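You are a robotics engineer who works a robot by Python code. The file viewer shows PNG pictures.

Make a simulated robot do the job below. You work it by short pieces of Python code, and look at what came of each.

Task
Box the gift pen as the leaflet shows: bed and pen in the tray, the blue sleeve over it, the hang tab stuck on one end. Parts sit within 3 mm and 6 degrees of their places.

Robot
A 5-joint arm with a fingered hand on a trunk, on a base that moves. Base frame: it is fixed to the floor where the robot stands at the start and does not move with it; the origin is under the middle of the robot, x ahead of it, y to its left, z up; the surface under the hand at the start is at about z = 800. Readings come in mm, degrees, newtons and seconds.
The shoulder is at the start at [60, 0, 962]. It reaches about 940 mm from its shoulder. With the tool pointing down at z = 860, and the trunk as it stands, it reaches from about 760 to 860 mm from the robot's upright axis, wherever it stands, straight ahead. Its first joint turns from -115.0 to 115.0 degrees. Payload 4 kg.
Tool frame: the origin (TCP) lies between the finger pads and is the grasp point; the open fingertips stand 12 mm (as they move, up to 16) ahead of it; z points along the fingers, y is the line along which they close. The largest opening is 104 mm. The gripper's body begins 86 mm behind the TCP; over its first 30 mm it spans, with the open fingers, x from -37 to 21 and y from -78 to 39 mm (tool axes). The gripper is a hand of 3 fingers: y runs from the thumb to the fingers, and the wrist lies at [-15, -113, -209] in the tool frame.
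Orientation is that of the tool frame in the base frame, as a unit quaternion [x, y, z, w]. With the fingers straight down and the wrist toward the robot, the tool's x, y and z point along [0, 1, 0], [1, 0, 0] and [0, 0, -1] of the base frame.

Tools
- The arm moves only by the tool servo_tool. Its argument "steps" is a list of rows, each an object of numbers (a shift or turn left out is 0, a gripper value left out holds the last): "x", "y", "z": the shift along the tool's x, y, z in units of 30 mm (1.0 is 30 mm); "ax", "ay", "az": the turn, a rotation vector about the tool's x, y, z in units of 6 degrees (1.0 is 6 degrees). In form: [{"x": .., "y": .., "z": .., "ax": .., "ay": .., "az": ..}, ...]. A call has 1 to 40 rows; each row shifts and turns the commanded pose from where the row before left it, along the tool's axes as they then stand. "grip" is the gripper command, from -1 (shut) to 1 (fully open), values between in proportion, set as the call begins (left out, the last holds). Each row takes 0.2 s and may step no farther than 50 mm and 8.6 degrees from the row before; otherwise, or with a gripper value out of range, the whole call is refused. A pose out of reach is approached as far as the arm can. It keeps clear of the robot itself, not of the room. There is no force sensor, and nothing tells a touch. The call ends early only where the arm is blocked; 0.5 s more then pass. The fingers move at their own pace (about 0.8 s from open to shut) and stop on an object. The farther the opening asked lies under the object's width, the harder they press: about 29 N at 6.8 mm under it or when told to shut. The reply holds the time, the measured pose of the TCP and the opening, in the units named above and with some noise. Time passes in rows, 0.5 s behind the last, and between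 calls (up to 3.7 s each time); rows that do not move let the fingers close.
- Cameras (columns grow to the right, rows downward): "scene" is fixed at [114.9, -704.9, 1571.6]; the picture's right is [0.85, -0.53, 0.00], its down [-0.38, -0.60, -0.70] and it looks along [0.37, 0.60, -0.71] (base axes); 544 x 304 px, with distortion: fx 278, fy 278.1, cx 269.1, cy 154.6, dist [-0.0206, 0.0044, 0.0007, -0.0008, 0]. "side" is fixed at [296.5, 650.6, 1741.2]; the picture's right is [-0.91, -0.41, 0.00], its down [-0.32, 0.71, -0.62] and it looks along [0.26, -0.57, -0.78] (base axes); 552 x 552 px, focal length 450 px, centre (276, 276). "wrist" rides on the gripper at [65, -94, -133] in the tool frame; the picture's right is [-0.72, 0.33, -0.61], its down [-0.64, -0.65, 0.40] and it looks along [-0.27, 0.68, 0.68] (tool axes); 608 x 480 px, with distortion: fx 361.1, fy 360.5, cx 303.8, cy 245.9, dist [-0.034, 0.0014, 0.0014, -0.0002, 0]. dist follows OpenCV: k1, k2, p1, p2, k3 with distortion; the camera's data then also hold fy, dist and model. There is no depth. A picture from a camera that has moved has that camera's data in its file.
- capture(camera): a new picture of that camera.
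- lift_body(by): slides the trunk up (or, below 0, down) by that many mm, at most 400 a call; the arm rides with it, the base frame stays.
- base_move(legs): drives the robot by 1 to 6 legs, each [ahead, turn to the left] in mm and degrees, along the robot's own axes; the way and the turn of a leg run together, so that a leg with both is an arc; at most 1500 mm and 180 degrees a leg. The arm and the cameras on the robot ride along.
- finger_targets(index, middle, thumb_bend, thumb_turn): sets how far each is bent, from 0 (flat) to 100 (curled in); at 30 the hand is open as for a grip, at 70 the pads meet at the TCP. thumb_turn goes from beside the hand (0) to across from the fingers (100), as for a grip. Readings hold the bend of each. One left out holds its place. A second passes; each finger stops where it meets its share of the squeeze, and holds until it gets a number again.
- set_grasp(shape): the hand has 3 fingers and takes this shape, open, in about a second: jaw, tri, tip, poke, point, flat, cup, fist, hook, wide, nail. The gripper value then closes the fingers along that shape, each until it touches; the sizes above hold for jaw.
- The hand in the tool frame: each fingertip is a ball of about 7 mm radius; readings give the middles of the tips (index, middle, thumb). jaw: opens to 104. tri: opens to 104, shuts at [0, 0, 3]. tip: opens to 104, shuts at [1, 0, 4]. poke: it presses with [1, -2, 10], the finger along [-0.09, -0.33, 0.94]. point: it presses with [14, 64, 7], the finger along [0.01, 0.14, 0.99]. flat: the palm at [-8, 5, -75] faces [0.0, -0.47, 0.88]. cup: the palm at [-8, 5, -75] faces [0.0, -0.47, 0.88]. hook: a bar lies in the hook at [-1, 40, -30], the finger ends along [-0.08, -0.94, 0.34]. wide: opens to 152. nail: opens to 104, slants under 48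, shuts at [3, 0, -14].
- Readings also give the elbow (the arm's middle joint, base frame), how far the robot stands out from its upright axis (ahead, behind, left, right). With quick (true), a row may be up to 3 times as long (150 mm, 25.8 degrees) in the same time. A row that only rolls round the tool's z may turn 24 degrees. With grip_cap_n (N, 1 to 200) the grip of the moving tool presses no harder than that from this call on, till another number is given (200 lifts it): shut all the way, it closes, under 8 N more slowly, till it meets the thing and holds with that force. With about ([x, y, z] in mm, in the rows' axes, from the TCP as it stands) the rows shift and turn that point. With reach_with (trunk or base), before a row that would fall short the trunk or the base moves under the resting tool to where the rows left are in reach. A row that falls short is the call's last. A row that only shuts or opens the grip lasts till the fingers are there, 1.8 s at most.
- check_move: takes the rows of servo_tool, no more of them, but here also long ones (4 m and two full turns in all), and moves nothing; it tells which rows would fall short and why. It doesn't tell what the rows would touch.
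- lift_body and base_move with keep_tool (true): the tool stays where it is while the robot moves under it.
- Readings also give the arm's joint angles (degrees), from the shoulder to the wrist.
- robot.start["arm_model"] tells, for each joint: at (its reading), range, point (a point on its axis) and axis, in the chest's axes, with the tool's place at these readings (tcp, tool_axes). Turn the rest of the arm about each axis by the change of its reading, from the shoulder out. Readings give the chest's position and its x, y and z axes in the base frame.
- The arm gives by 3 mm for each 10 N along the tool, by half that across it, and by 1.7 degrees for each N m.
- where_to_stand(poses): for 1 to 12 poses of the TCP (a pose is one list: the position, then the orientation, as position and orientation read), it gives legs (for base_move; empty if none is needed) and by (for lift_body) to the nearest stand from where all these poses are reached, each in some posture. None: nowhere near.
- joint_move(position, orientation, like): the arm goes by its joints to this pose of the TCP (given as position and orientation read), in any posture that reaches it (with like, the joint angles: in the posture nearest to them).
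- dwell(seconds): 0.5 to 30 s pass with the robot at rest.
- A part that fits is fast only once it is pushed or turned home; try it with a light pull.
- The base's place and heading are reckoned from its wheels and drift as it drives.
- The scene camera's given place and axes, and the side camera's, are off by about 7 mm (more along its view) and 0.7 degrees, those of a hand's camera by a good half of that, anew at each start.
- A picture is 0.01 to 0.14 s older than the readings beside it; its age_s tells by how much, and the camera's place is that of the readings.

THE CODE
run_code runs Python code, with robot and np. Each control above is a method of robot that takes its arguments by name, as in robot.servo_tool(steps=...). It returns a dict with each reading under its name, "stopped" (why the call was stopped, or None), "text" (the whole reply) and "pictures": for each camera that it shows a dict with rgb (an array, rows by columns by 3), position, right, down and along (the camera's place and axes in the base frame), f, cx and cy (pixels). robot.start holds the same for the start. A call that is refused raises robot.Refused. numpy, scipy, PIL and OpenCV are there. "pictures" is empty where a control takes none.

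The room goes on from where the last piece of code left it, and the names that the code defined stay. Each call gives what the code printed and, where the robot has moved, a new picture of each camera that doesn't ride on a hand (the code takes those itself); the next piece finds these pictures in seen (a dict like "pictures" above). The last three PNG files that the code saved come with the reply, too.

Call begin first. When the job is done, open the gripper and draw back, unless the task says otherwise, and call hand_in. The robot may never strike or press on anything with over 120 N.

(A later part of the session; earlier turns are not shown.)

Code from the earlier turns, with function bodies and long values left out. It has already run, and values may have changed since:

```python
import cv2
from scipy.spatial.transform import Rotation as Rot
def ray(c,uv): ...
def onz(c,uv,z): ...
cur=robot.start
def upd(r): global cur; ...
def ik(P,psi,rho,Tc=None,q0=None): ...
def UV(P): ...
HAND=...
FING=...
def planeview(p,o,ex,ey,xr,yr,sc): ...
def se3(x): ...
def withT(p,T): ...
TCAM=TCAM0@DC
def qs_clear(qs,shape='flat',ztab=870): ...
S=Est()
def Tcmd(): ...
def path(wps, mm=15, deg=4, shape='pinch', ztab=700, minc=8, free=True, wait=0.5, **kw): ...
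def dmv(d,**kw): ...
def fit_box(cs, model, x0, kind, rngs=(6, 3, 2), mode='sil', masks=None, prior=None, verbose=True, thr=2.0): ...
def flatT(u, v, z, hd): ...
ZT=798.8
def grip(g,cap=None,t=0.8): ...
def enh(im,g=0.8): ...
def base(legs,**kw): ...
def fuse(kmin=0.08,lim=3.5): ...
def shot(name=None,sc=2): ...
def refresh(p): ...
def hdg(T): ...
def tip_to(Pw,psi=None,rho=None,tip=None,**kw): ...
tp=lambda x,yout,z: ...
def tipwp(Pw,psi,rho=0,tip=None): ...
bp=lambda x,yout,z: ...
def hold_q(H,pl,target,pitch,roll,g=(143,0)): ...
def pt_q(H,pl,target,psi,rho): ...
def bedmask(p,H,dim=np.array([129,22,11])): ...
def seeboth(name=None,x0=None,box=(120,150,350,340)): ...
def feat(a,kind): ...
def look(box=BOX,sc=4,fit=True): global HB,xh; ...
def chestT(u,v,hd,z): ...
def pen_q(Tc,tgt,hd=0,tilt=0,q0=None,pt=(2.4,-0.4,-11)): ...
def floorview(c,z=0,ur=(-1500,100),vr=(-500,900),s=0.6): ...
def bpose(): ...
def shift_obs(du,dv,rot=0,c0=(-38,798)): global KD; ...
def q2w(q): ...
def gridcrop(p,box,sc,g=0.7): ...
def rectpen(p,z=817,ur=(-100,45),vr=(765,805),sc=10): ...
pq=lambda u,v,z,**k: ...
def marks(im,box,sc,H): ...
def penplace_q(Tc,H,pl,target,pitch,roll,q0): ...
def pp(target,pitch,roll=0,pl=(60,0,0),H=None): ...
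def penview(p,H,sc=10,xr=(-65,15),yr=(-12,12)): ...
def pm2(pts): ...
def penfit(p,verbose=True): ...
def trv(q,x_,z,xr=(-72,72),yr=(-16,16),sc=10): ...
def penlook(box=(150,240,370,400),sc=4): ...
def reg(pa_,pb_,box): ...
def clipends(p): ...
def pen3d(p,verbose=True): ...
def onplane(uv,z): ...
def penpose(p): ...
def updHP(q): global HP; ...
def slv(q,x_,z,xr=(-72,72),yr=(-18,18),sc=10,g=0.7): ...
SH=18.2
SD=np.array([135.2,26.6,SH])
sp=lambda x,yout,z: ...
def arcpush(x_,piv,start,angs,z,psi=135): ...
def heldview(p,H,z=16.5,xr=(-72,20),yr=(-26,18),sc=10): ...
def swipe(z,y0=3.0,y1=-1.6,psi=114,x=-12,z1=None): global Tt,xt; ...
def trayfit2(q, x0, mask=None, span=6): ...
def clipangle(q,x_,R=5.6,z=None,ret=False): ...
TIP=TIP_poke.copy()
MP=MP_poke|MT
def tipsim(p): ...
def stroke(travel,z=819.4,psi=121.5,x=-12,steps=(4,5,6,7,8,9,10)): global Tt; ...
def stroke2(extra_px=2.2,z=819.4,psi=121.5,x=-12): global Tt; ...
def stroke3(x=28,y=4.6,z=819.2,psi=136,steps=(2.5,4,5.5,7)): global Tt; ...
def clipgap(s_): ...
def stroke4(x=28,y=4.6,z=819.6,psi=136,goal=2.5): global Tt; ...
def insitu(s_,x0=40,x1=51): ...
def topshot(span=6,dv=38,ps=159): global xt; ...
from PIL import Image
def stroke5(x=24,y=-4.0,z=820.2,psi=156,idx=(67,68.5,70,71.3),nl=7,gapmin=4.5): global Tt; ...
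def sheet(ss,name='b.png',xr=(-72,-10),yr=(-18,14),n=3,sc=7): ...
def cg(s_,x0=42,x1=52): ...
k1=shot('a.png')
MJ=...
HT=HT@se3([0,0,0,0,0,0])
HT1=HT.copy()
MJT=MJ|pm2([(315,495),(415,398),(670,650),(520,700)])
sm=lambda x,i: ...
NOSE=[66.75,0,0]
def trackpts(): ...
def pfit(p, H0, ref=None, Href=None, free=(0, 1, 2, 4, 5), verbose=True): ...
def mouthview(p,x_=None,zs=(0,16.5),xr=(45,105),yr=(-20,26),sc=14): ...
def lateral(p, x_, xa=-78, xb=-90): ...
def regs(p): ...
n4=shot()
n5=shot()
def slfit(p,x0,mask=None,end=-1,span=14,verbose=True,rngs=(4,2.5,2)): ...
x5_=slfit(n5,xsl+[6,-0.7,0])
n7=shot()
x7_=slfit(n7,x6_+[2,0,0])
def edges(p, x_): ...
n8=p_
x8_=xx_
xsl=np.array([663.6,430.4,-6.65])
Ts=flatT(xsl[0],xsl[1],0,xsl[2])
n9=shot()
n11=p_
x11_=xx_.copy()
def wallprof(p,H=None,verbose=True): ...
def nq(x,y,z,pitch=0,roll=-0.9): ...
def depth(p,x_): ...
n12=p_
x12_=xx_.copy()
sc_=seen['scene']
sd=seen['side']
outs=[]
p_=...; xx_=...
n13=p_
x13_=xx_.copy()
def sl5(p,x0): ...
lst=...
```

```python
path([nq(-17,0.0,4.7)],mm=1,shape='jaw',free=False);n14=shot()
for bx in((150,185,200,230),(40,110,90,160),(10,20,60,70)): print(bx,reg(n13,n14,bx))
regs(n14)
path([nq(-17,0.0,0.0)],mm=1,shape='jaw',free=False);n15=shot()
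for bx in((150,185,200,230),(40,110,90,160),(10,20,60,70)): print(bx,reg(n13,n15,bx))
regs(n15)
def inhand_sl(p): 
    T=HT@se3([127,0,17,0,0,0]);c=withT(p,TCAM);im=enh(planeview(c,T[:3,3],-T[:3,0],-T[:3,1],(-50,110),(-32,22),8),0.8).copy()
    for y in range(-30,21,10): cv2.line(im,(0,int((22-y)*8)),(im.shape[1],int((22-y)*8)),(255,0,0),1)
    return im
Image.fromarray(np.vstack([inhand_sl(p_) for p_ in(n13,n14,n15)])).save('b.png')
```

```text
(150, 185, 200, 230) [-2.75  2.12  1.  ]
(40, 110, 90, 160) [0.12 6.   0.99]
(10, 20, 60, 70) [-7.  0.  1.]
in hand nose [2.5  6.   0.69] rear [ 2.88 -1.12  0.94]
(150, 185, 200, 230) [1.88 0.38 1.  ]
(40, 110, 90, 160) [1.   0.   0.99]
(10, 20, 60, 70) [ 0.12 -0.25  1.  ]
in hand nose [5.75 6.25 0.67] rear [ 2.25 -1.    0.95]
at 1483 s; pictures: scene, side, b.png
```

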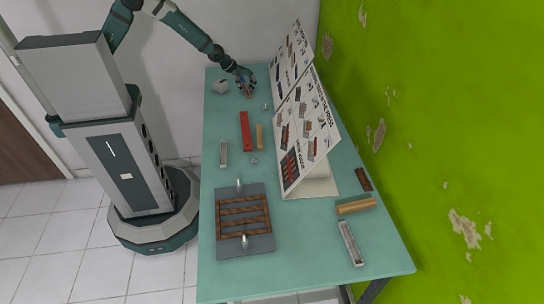

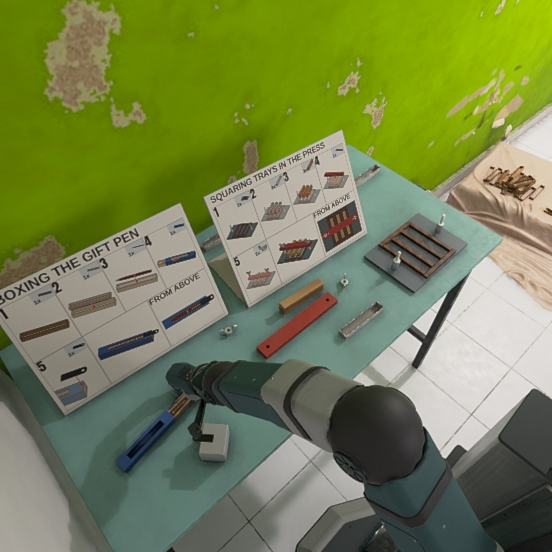

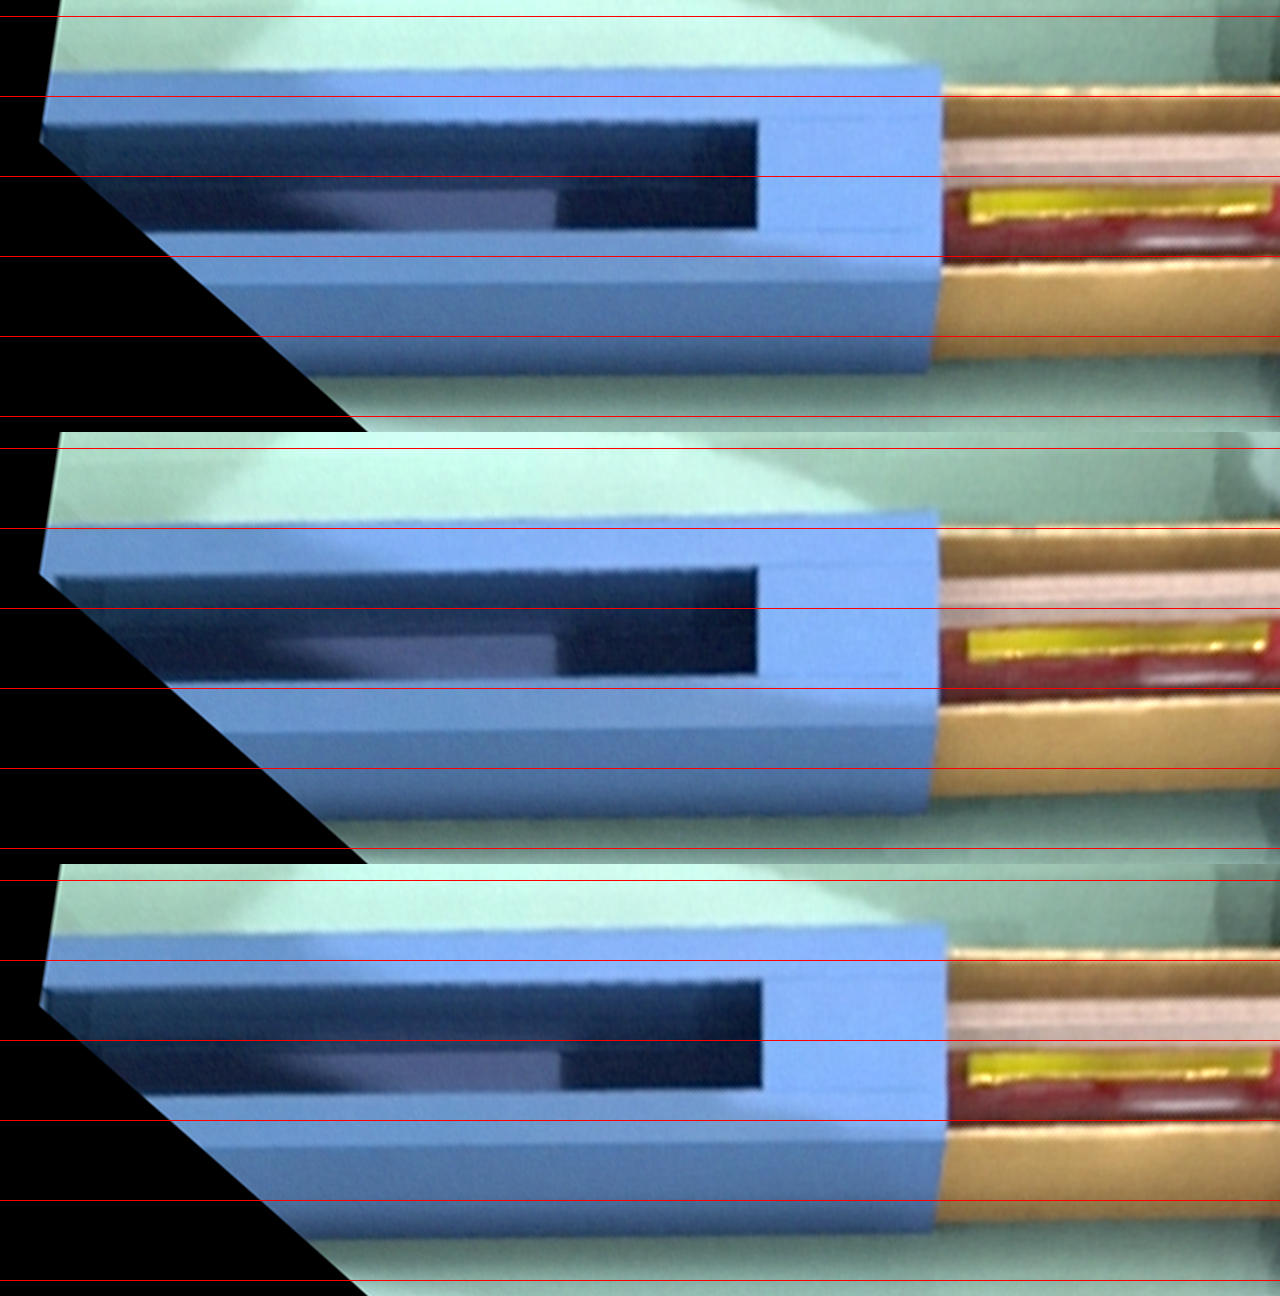

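```python
xx_=slfit(n15,xx_,span=4);print(sl5(n15,xx_).round(2),edges(n15,xx_),depth(n15,xx_))
def rebase(x_):
    global xsl,Ts
    xsl=np.array(x_,float);Ts=flatT(xsl[0],xsl[1],0,xsl[2]);v=np.linalg.inv(Ts)@Tcmd()@HT1@np.r_[NOSE,1];return v[0],-v[1],v[2]-ZT
xc,yc,zc=rebase(xx_);print(xc,yc,zc)
outs=[]
for dx,z in((4,0.0),(8,-0.3),(12,-0.3)):
    path([nq(xc+dx,yc,z)],mm=0.8,shape='jaw',free=False);p_=shot();xo=xx_;xx_=slfit(p_,xx_+[2,0,0],span=6);print(dx,z,edges(p_,xx_),'moved',(xx_-xo).round(1),'depth',depth(p_,xx_),sl5(p_,xx_).round(2));outs.append(mouthview(p_,xx_,zs=(16.5,),xr=(35,85),yr=(-26,18),sc=10)[0])
Image.fromarray(np.hstack(outs)).save('b.png')
```

```text
sleeve [705.65 422.87  -9.72]
[ 1.35  1.84 -0.31  0.53] (np.float64(1.58), np.float64(-0.4), np.float64(-13.38)) 8.7
-59.69362908617714 -0.5910729003193511 -2.333990778424777e-10
sleeve [709.16 421.04 -10.48]
4 0.0 (np.float64(1.61), np.float64(-0.2), np.float64(-13.33)) moved [ 3.5 -1.8 -0.8] depth 8.9 [ 1.22  1.73 -0.04  0.26]
sleeve [713.03 420.05 -10.65]
8 -0.3 (np.float64(1.67), np.float64(-0.3), np.float64(-13.35)) moved [ 3.9 -1.  -0.2] depth 8.9 [ 1.21  1.59 -0.3   0.45]
sleeve [716.64 419.39 -10.89]
12 -0.3 (np.float64(1.63), np.float64(-0.5), np.float64(-13.4)) moved [ 3.6 -0.7 -0.2] depth 9.3 [1.19 1.65 0.05 0.14]
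at 1488 s; pictures: scene, side, b.png
```

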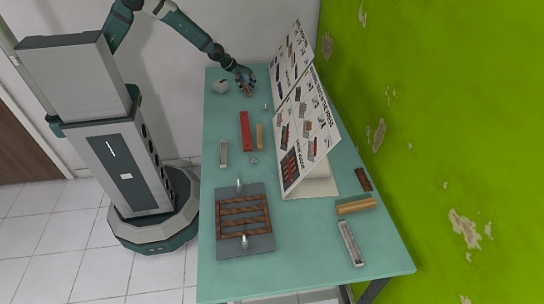

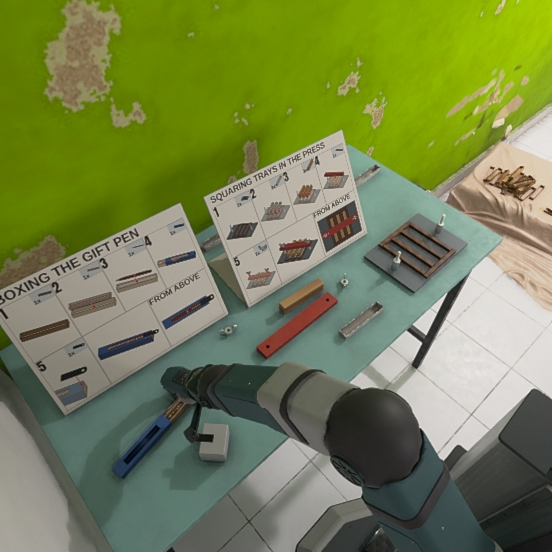

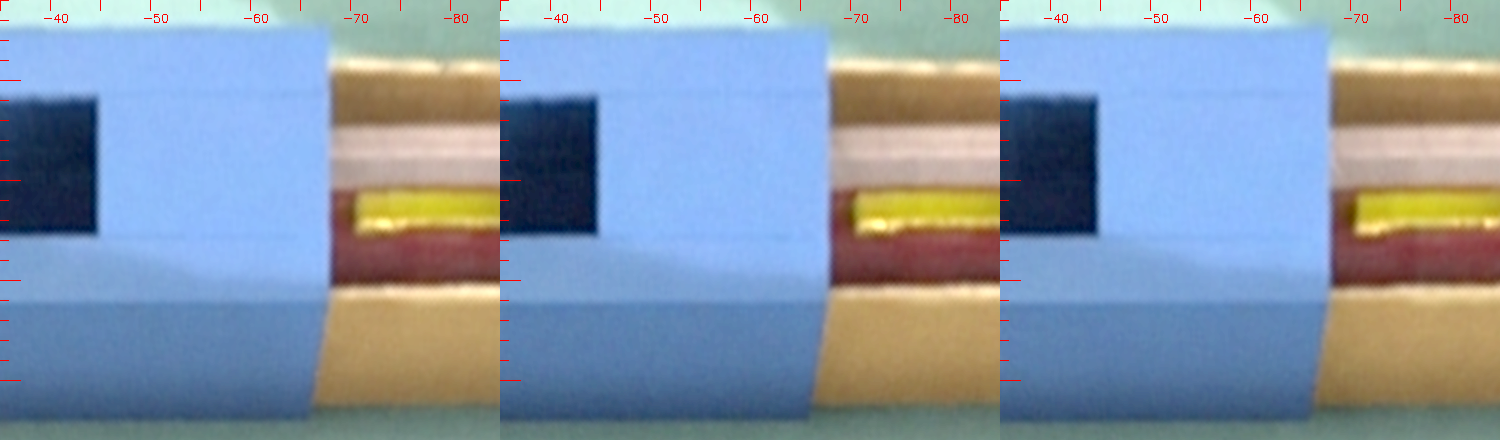

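```python
path([nq(xc+12,yc,0.0)],mm=0.8,shape='jaw',free=False);n16=shot()
Hs=np.linalg.inv(Tcmd())@flatT(xx_[0],xx_[1],ZT,xx_[2])
def guess(): T=Tcmd()@Hs;return np.r_[UV(T[:3,3])[:2],hdg(T)]
base([[70,0]])
for i in range(3): upd(robot.dwell(seconds=0.5));fuse()
p_=shot('a.png');xx_=slfit(p_,guess(),span=8,rngs=(10,5,2.5,2));print(edges(p_,xx_),'depth',depth(p_,xx_),sl5(p_,xx_).round(2),cur['finger_gap'])
```

```text
base [69.1, 534.8, 68.0] uv [ 517.48 -151.64] hd from +u 1.69 chest [71.4, 535.5, 1000.3] shoulder [ 579.02 -151.55 1000.3 ]
sleeve [787.73 416.74 -10.51]
(np.float64(1.76), np.float64(-0.5), np.float64(-13.46)) depth 8.8 [ 1.05  1.44  0.21 -0.09] 21.6
at 1494 s; pictures: scene, side, a.png
```

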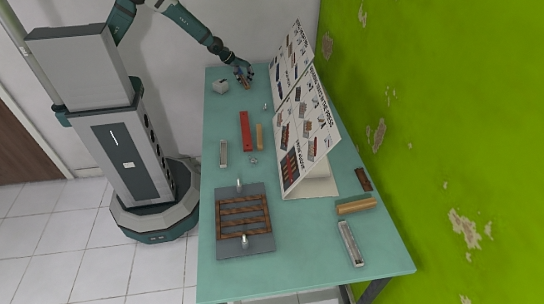

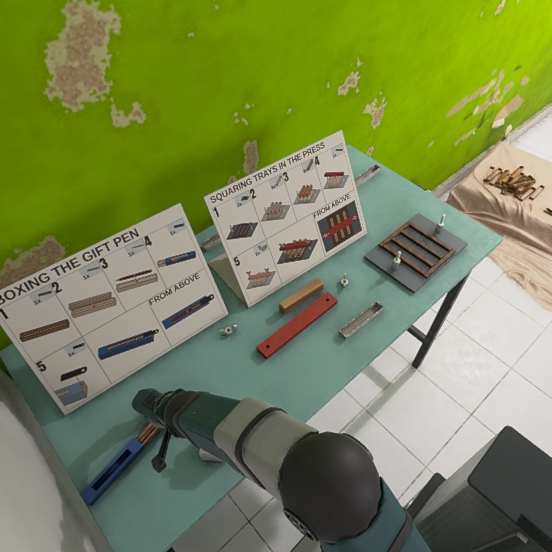

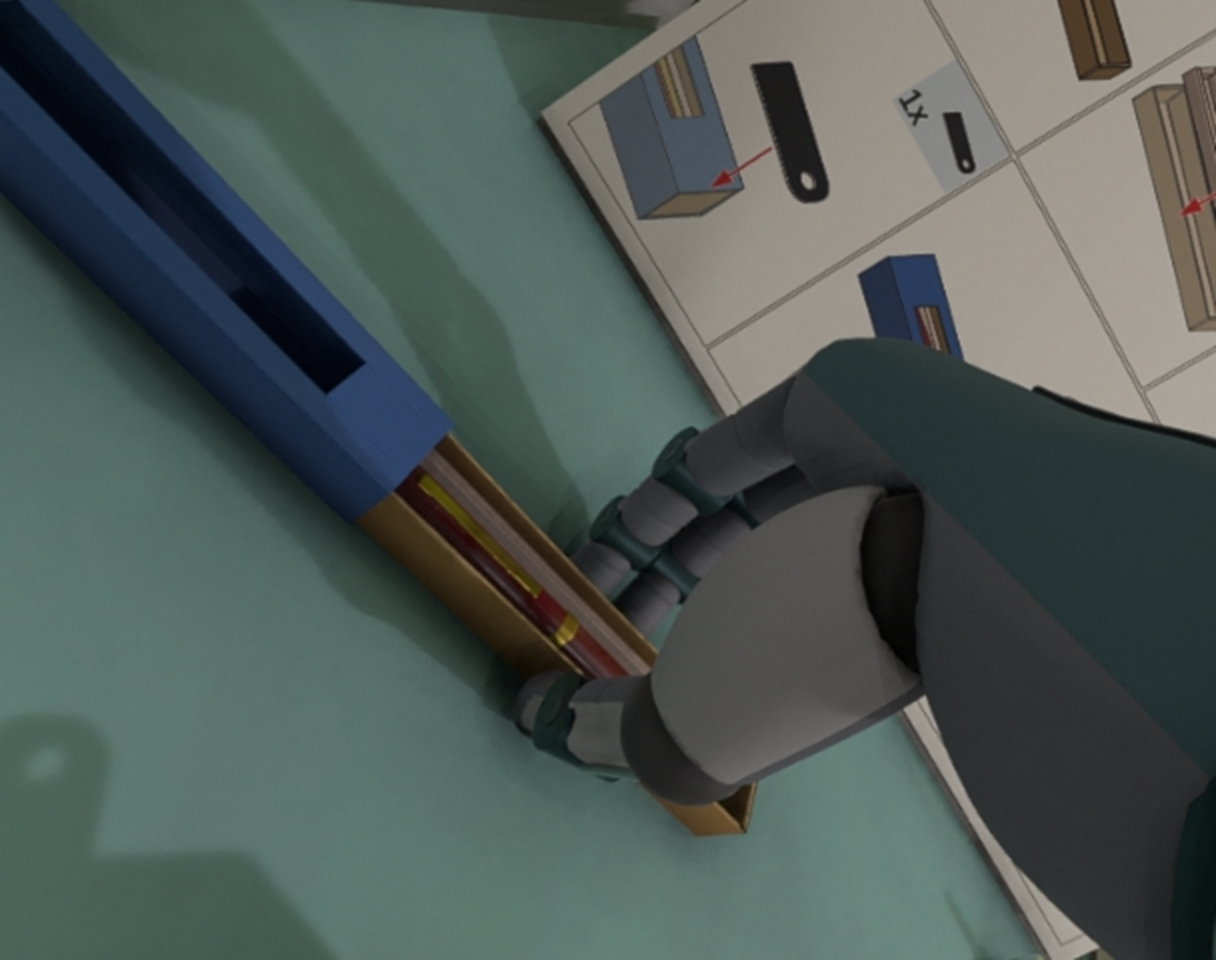

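```python
Hs=np.linalg.inv(Tcmd())@flatT(xx_[0],xx_[1],ZT,xx_[2])
base([[25,0]])
for i in range(3): upd(robot.dwell(seconds=0.5));fuse()
p_=shot('a.png');xx_=slfit(p_,guess()-[6,-1,0],span=14,rngs=(10,5,2.5,2));print(edges(p_,xx_),'depth',depth(p_,xx_),sl5(p_,xx_).round(2),cur['finger_gap'])
Image.fromarray(gridcrop(seen['side'],(30,400,180,552),6,0.9)).save('b.png')
```

```text
base [80.1, 556.0, 68.0] uv [ 541.32 -150.09] hd from +u 1.69 chest [81.1, 558.2, 1000.9] shoulder [ 603.71 -151.76 1000.9 ]
sleeve [807.69 415.55 -11.08]
(np.float64(2.28), np.float64(-0.6), np.float64(-13.39)) depth 13.9 [ 0.83  1.19  0.27 -0.17] 21.5
at 1498 s; pictures: scene, side, a.png, b.png
```

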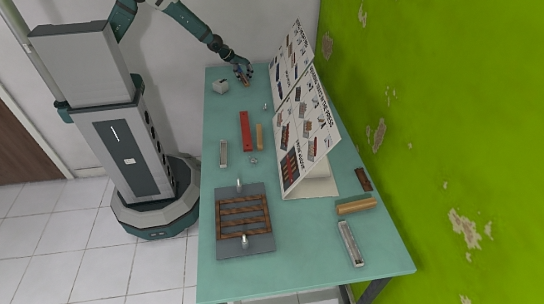

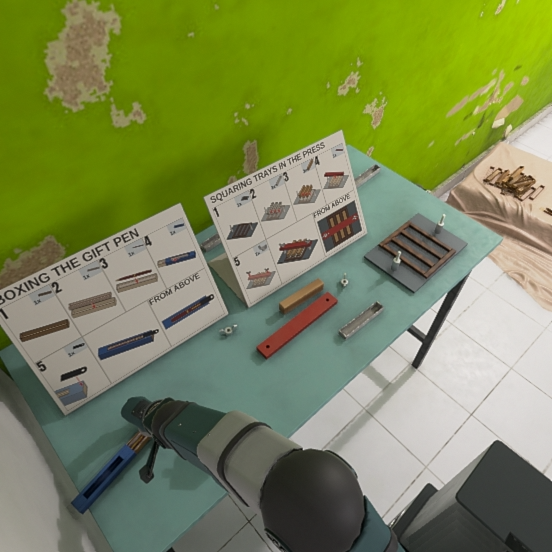

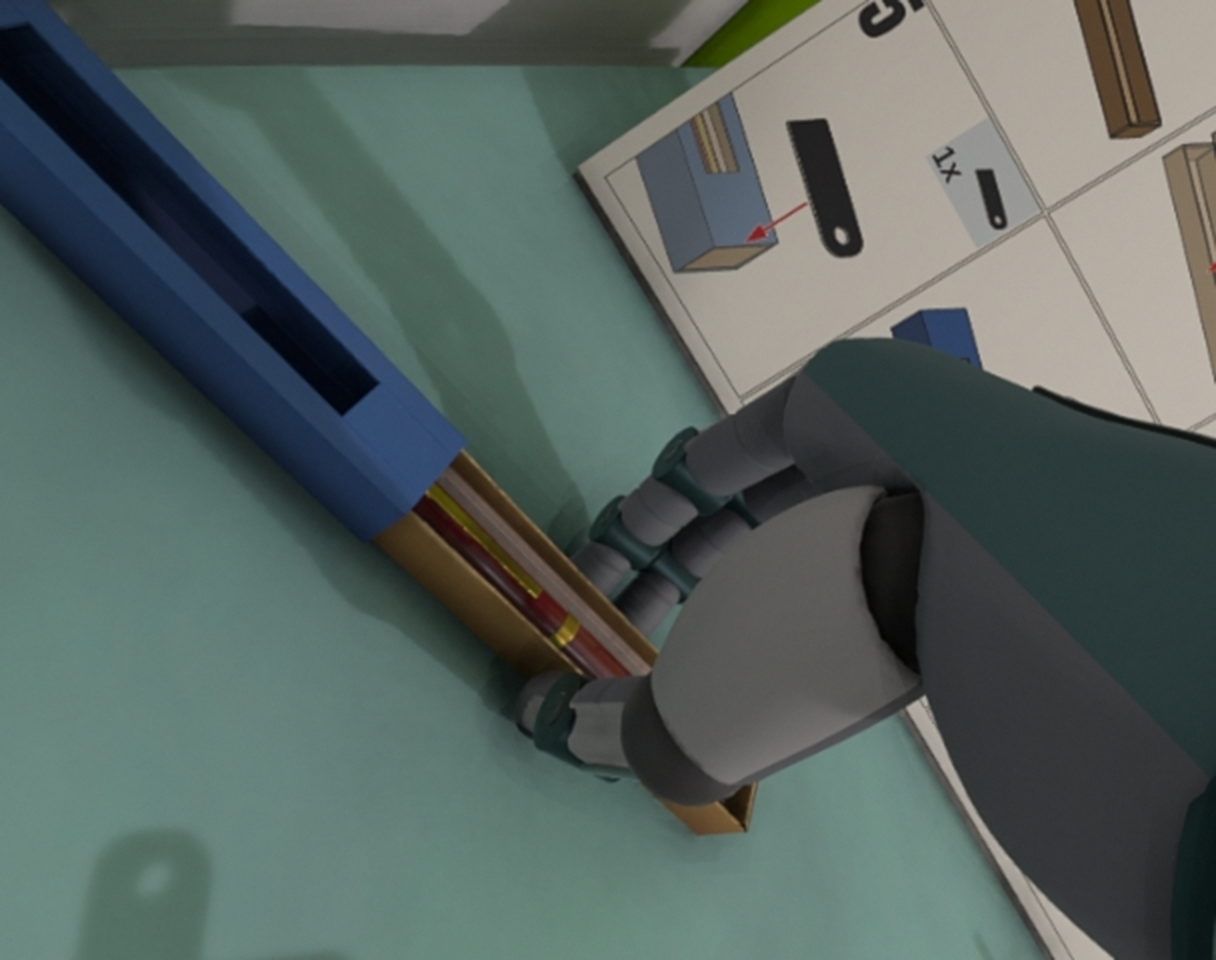

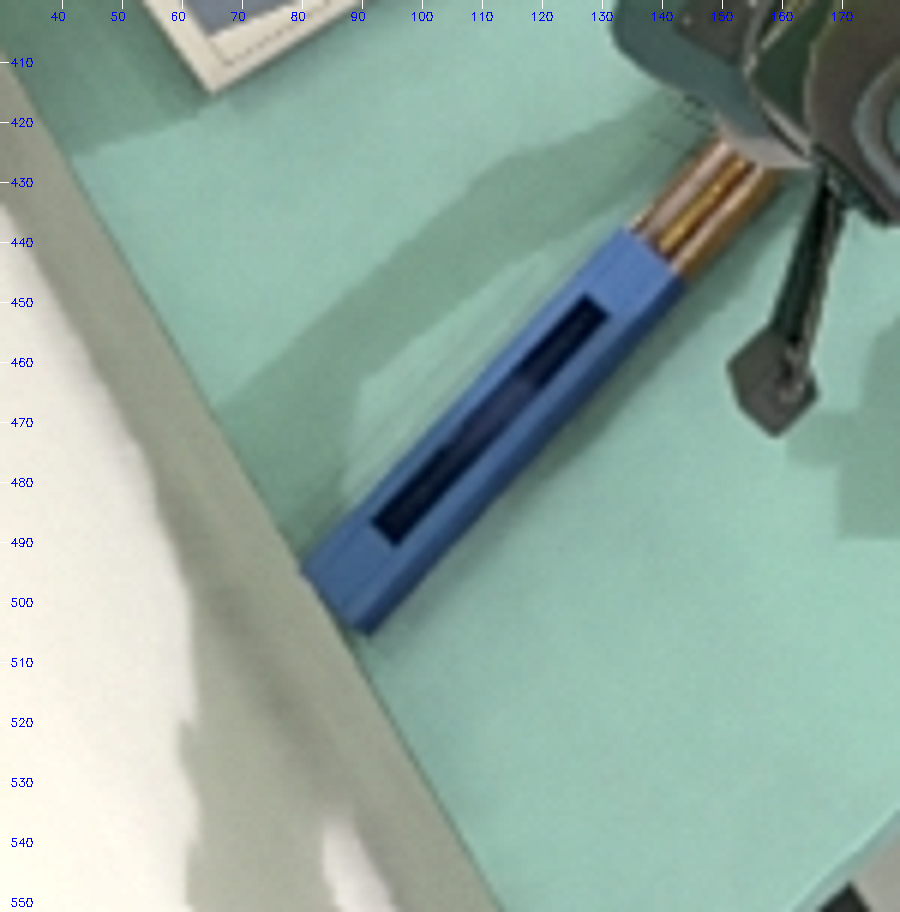

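```python
xc,yc,zc=rebase(xx_);print(xc,yc,zc)
outs=[]
for dx in(9,18,27):
    path([nq(xc+dx,yc+0.13*dx,0.2)],mm=1.2,shape='jaw',free=False);p_=shot();xo=xx_;xx_=slfit(p_,xx_,span=8,mask=MJ|pm2([(380,540),(470,450),(670,650),(520,700)]));print(dx,'moved',(xx_-xo).round(1),'depth',depth(p_,xx_),'tray hd %.1f'%hdg(Tcmd()@HT1),'rear',reg(k1,p_,(350,392,374,412)),S.e.round(1),cur['finger_gap'])
    if abs(reg(k1,p_,(350,392,374,412))[0])>6: break
Image.fromarray(enh(Image.fromarray(p_['rgb']).resize((1216,960),Image.LANCZOS))).save('a.png')
```

```text
-54.50134676990517 0.6367815950159809 -0.6097900354643571
sleeve [812.44 415.1  -11.4 ]
9 moved [ 4.7 -0.4 -0.3] depth 18.1 tray hd -12.3 rear [ 0.88 -0.88  0.91] [-1.2  0.6  0.4] 18.7
sleeve [816.56 415.44 -11.82]
18 moved [ 4.1  0.3 -0.4] depth 23.2 tray hd -13.2 rear [ 1.   -1.    0.91] [-1.2 -1.4  0.2] 18.6
sleeve [815.44 414.78 -15.1 ]
27 moved [-1.1 -0.7 -3.3] depth 33.0 tray hd -14.1 rear [2.25 0.   0.92] [ 0.4 -0.1  1.1] 20.9
at 1505 s; pictures: scene, side, a.png
```

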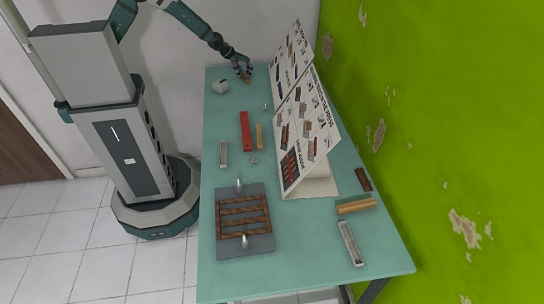

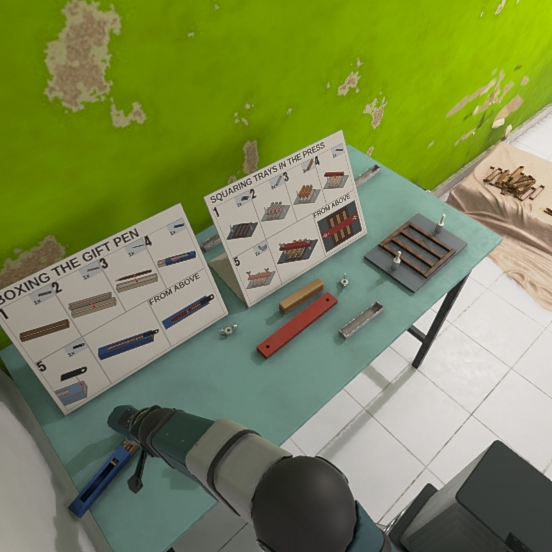

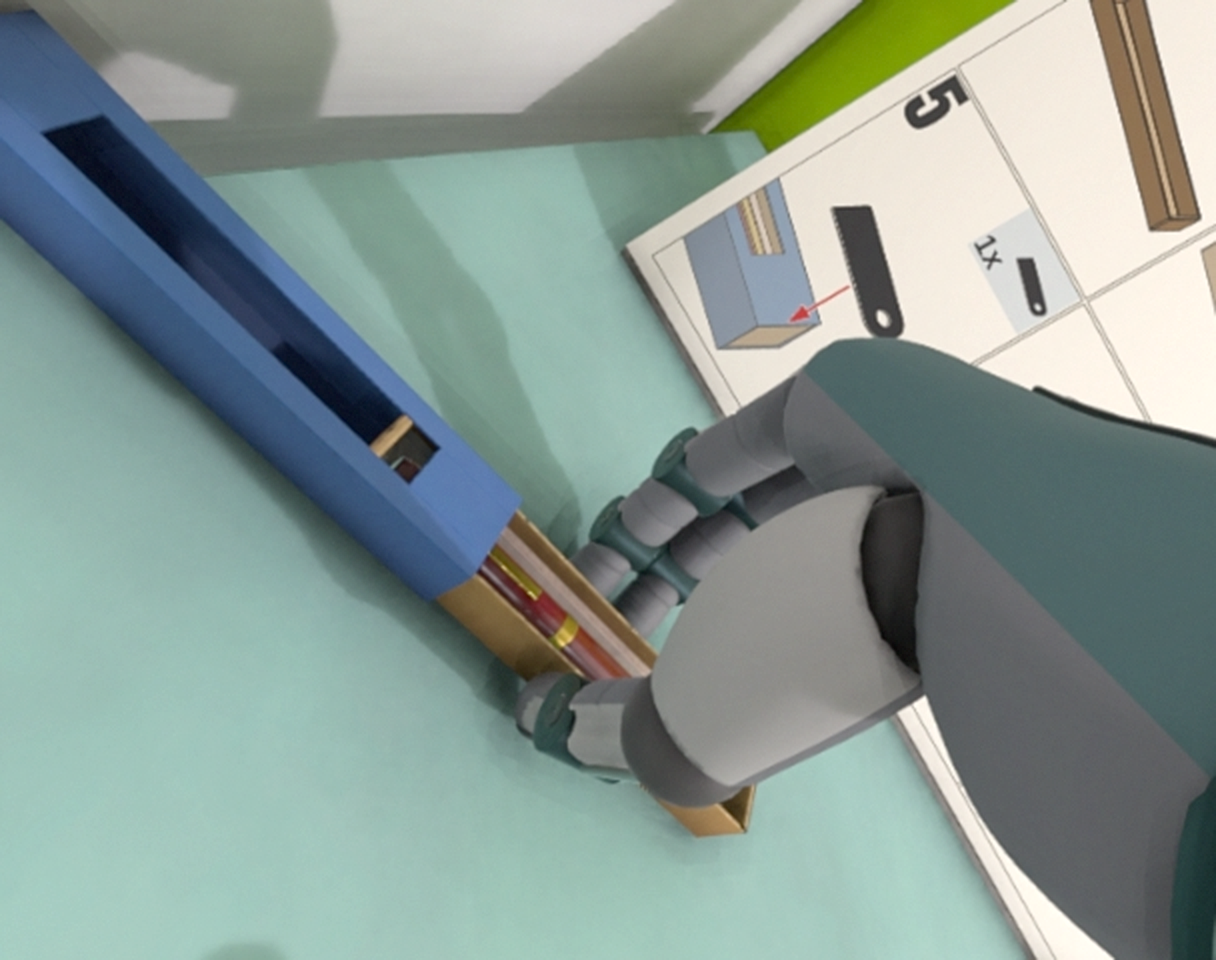

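```python
xc,yc,zc=rebase(xx_);print(xc,yc,zc)
MJ3=MJ|pm2([(440,600),(520,505),(670,650),(520,700)])
for dx in(7,14):
    path([nq(xc+dx,yc+0.02*dx,0.2)],mm=1.2,shape='jaw',free=False);p_=shot();xo=xx_;xx_=slfit(p_,xx_,span=5,mask=MJ3,end=1);print(dx,'moved',(xx_-xo).round(1),'depth',depth(p_,xx_),'tray hd %.1f'%hdg(Tcmd()@HT1),'rear',reg(k1,p_,(350,392,374,412)),S.e.round(1),cur['finger_gap'])
    if abs(reg(k1,p_,(350,392,374,412))[0])>6: break
Image.fromarray(enh(Image.fromarray(p_['rgb']).resize((1216,960),Image.LANCZOS))).save('a.png')
Image.fromarray(slv(p_,xx_,ZT+SH,xr=(-72,100),yr=(-28,18),sc=8)).save('b.png')
```

```text
-35.40113714503491 0.9365147882363885 0.19999999979313543
sleeve [815.62 415.46 -14.8 ]
7 moved [0.2 0.7 0.3] depth 40.0 tray hd -14.7 rear [2.   0.12 0.91] [0.  0.1 0.8] 20.9
sleeve [814.81 416.2  -15.06]
14 moved [-0.8  0.7 -0.3] depth 48.0 tray hd -15.4 rear [0.62 0.38 0.92] [-1.1  1.8  0.5] 19.8
at 1509 s; pictures: scene, side, a.png, b.png
```

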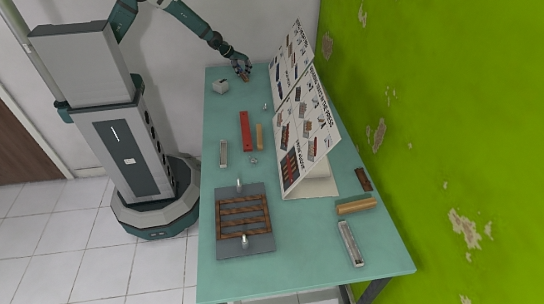

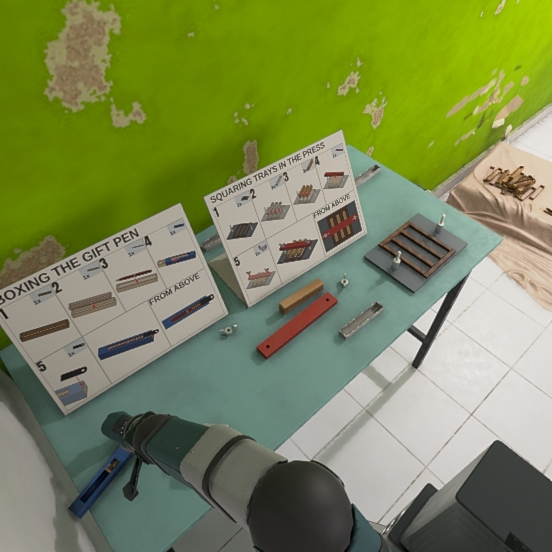

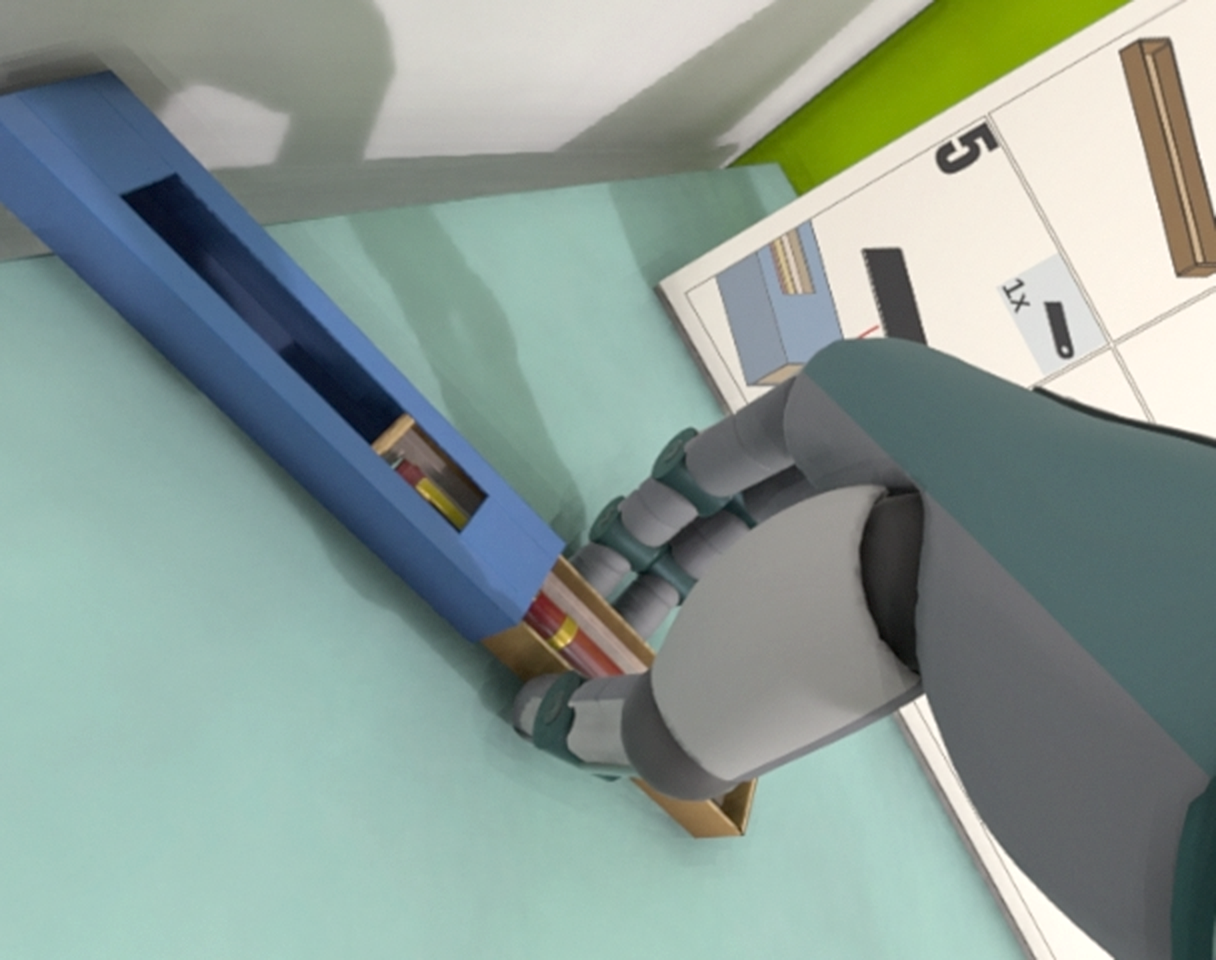

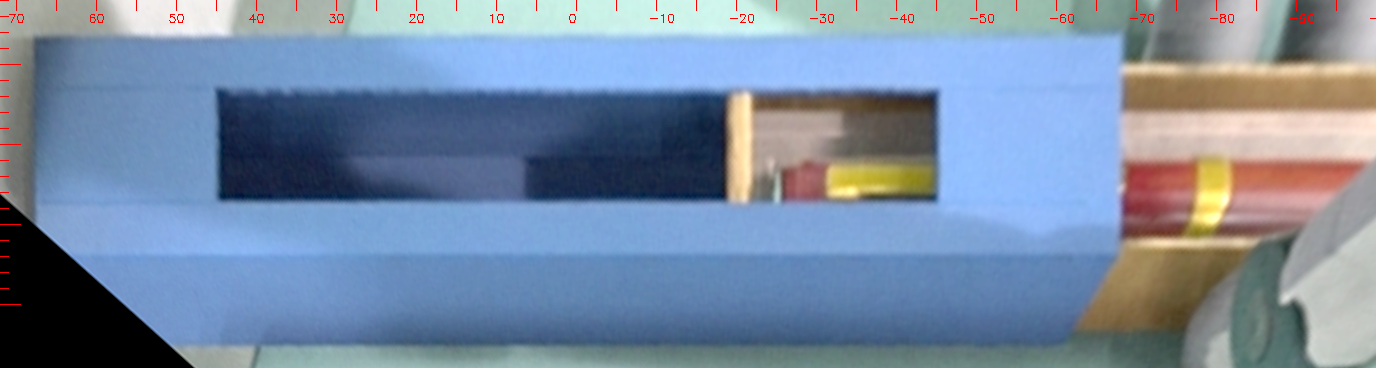

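```python
grip(-0.25,cap=12,t=0.8)
dmv([0,0,12],mm=3,shape='jaw',wait=0);dmv([0,0,50],mm=10,shape='jaw',wait=0)
upd(robot.set_grasp(shape='flat'));upd(robot.set_grasp(shape='poke'));upd(robot.dwell(seconds=0.5));print(cur['fingertips'])
rebase(xx_)
tip_to(sp(-105,8,ZT+55),140,0,tip=TIP,shape='poke');p_=shot('a.png')
xx_=slfit(p_,xx_,span=5,mask=MP,end=1)
Image.fromarray(slv(p_,xx_,ZT+SH,xr=(-72,165),yr=(-28,18),sc=6)).save('b.png')
```

```text
grip -0.25 gap 36.5 [[5.4, 26.4, 4.0], [-11.5, 26.7, 4.5], [0.3, -28.2, 3.8]] [55.0, 55.0, 56.0, 100.0]
[[2.2, 1.8, 3.3], [-8.5, -2.8, -47.0], [7.2, -3.1, -41.6]]
code204:8: RuntimeWarning: invalid value encountered in scalar divide
  g=end*np.gradient(gaussian_filter(im[:,2]-0.5*im[:,0],4));k=np.argmax(g);w=np.clip(g-0.5*g[k],0,None)*(np.abs(xs_-xs_[k])<1.2);d=w@xs_/w.sum()-xe
Traceback (most recent call last):
  File "code224", line 6, in <module>
    xx_=slfit(p_,xx_,span=5,mask=MP,end=1)
  File "code204", line 5, in slfit
    x=fit_box([p],sm,x0,'bg',rngs=rngs,masks=[mask],prior=lambda x:np.array([5*((x[:2]-c0)@ax)]),verbose=False)
  File "code27", line 51, in fit_box
    o=least_squares(res,x,loss='cauchy',f_scale=0.5);x=o.x
ValueError: Initial guess is outside of provided bounds
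at 1518 s; pictures: scene, side, a.png
```

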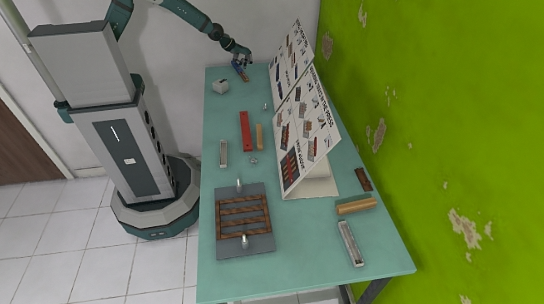

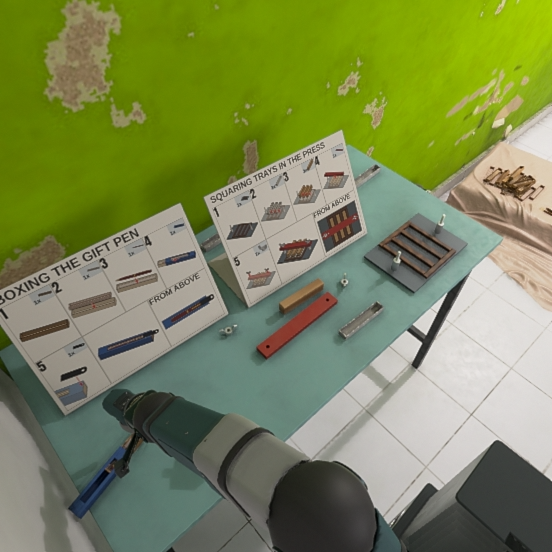

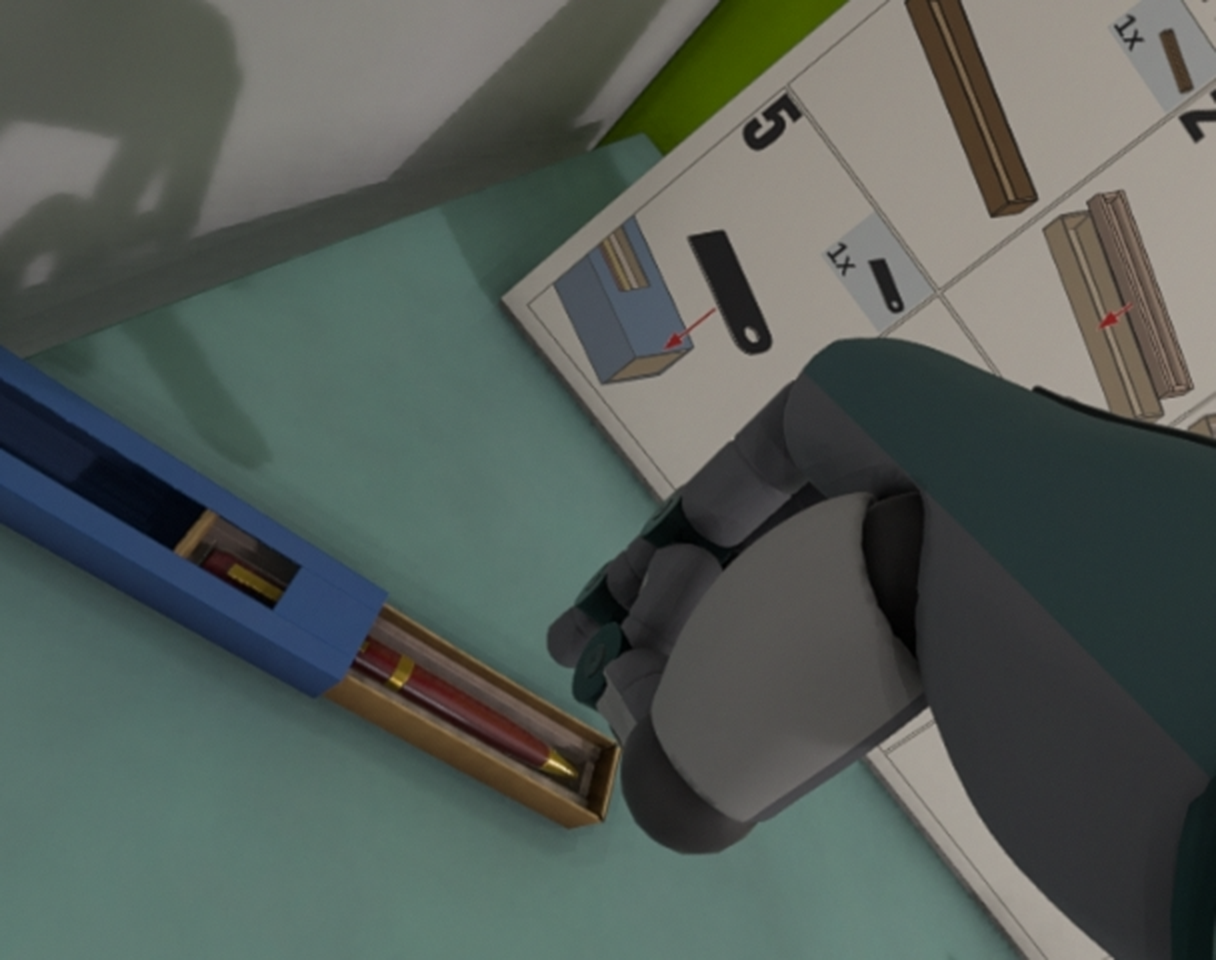

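```python
xx_=slfit(p_,xsl,span=5,mask=MP,end=-1)
Image.fromarray(slv(p_,xx_,ZT+17,xr=(-30,165),yr=(-28,18),sc=7)).save('b.png')
rebase(xx_)
tip_to(sp(-168,0,ZT+45),135,0,tip=TIP,shape='poke',wait=0)
path([tipwp(sp(-167,0,ZT+20),135,0,TIP),tipwp(sp(-166,0,ZT+10.5),135,0,TIP)],mm=4,shape='poke');p_=shot('a.png')
xx_=slfit(p_,xsl,span=5,mask=MP,end=-1)
print([ (k,v) for k,v in qs_clear([ik(*tipwp(sp(-72,0,ZT+10.5),135,0,TIP),S.Tc,S.q)[0]],'poke',700).items()])
```

```text
sleeve [814.99 414.7  -15.05]
sleeve [816.75 415.49 -14.89]
[('l2', 386), ('l1', 117), ('wallb', 380), ('walll', 55), ('press', 621), ('table', 101)]
at 1522 s; pictures: scene, side, b.png, a.png
```

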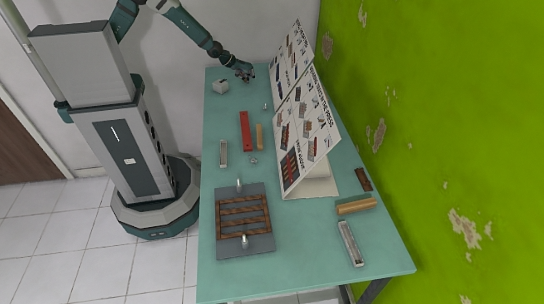

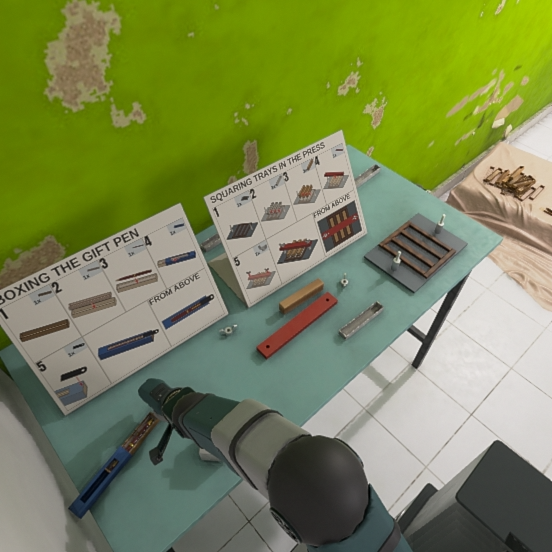

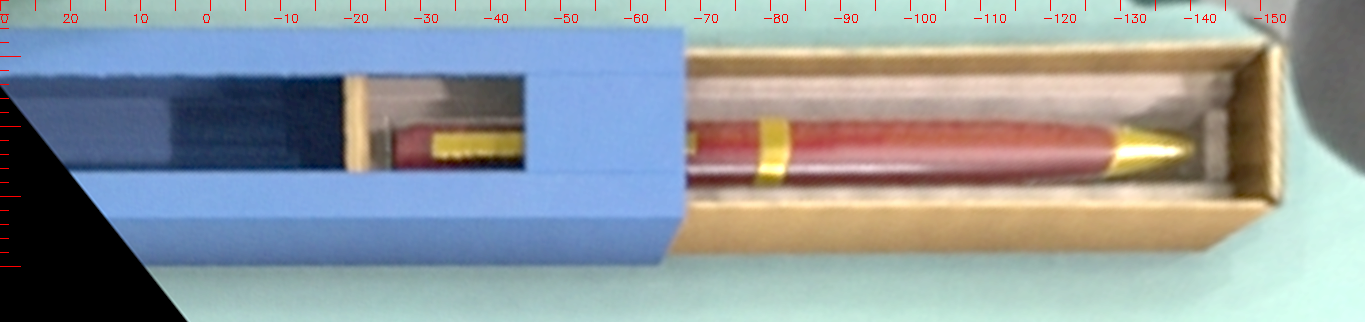

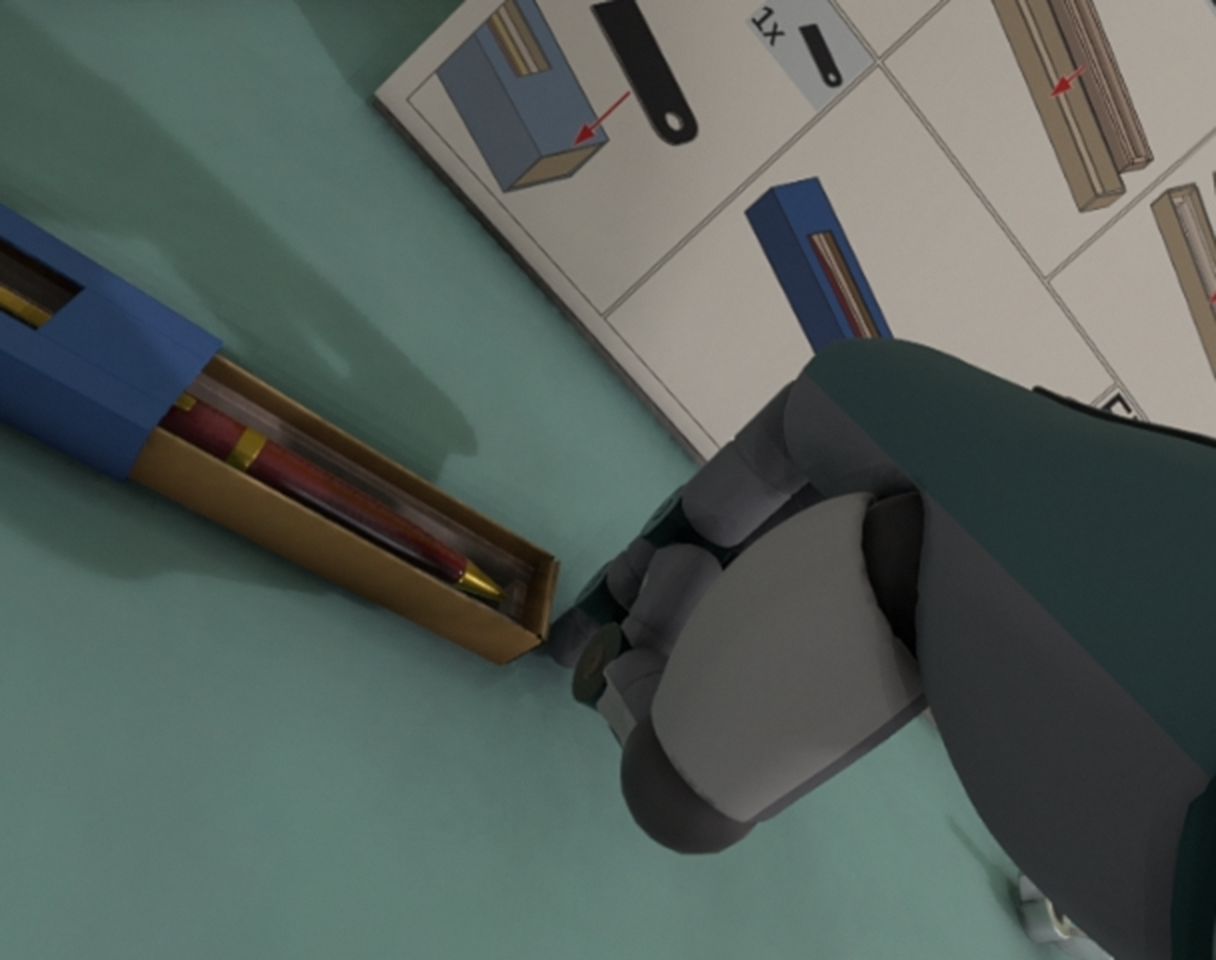

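```python
rebase([816.0,415.2,-14.95]);ims=[]
for x in(-152,-137,-122,-107):
    path([tipwp(sp(x,1.0,ZT+10.5),135,0,TIP)],mm=2,shape='poke',free=False);p_=shot();xx_=slfit(p_,xx_,span=6,mask=MP,end=-1);print(x,S.e.round(1),cur['fingertips'][0])
    ims.append(slv(p_,xx_,ZT+17,xr=(-50,165),yr=(-26,18),sc=6))
    if np.linalg.norm(S.e)>3.2 or abs(xx_[2]-xsl[2])>2.5: break
Image.fromarray(np.vstack(ims)).save('b.png')
```

```text
sleeve [816.21 414.61 -15.48]
-152 [-1.6 -0.9  1.1] [1.9, -0.9, 2.8]
sleeve [816.13 413.88 -16.89]
-137 [-0.2 -0.2  0.3] [1.8, 1.4, 3.1]
sleeve [816.68 413.95 -16.94]
-122 [-0.3 -1.   0.2] [1.8, 1.4, 3.1]
sleeve [816.17 414.31 -16.99]
-107 [-0.6  0.4  0.6] [1.8, 1.4, 3.1]
at 1532 s; pictures: scene, side, b.png
```

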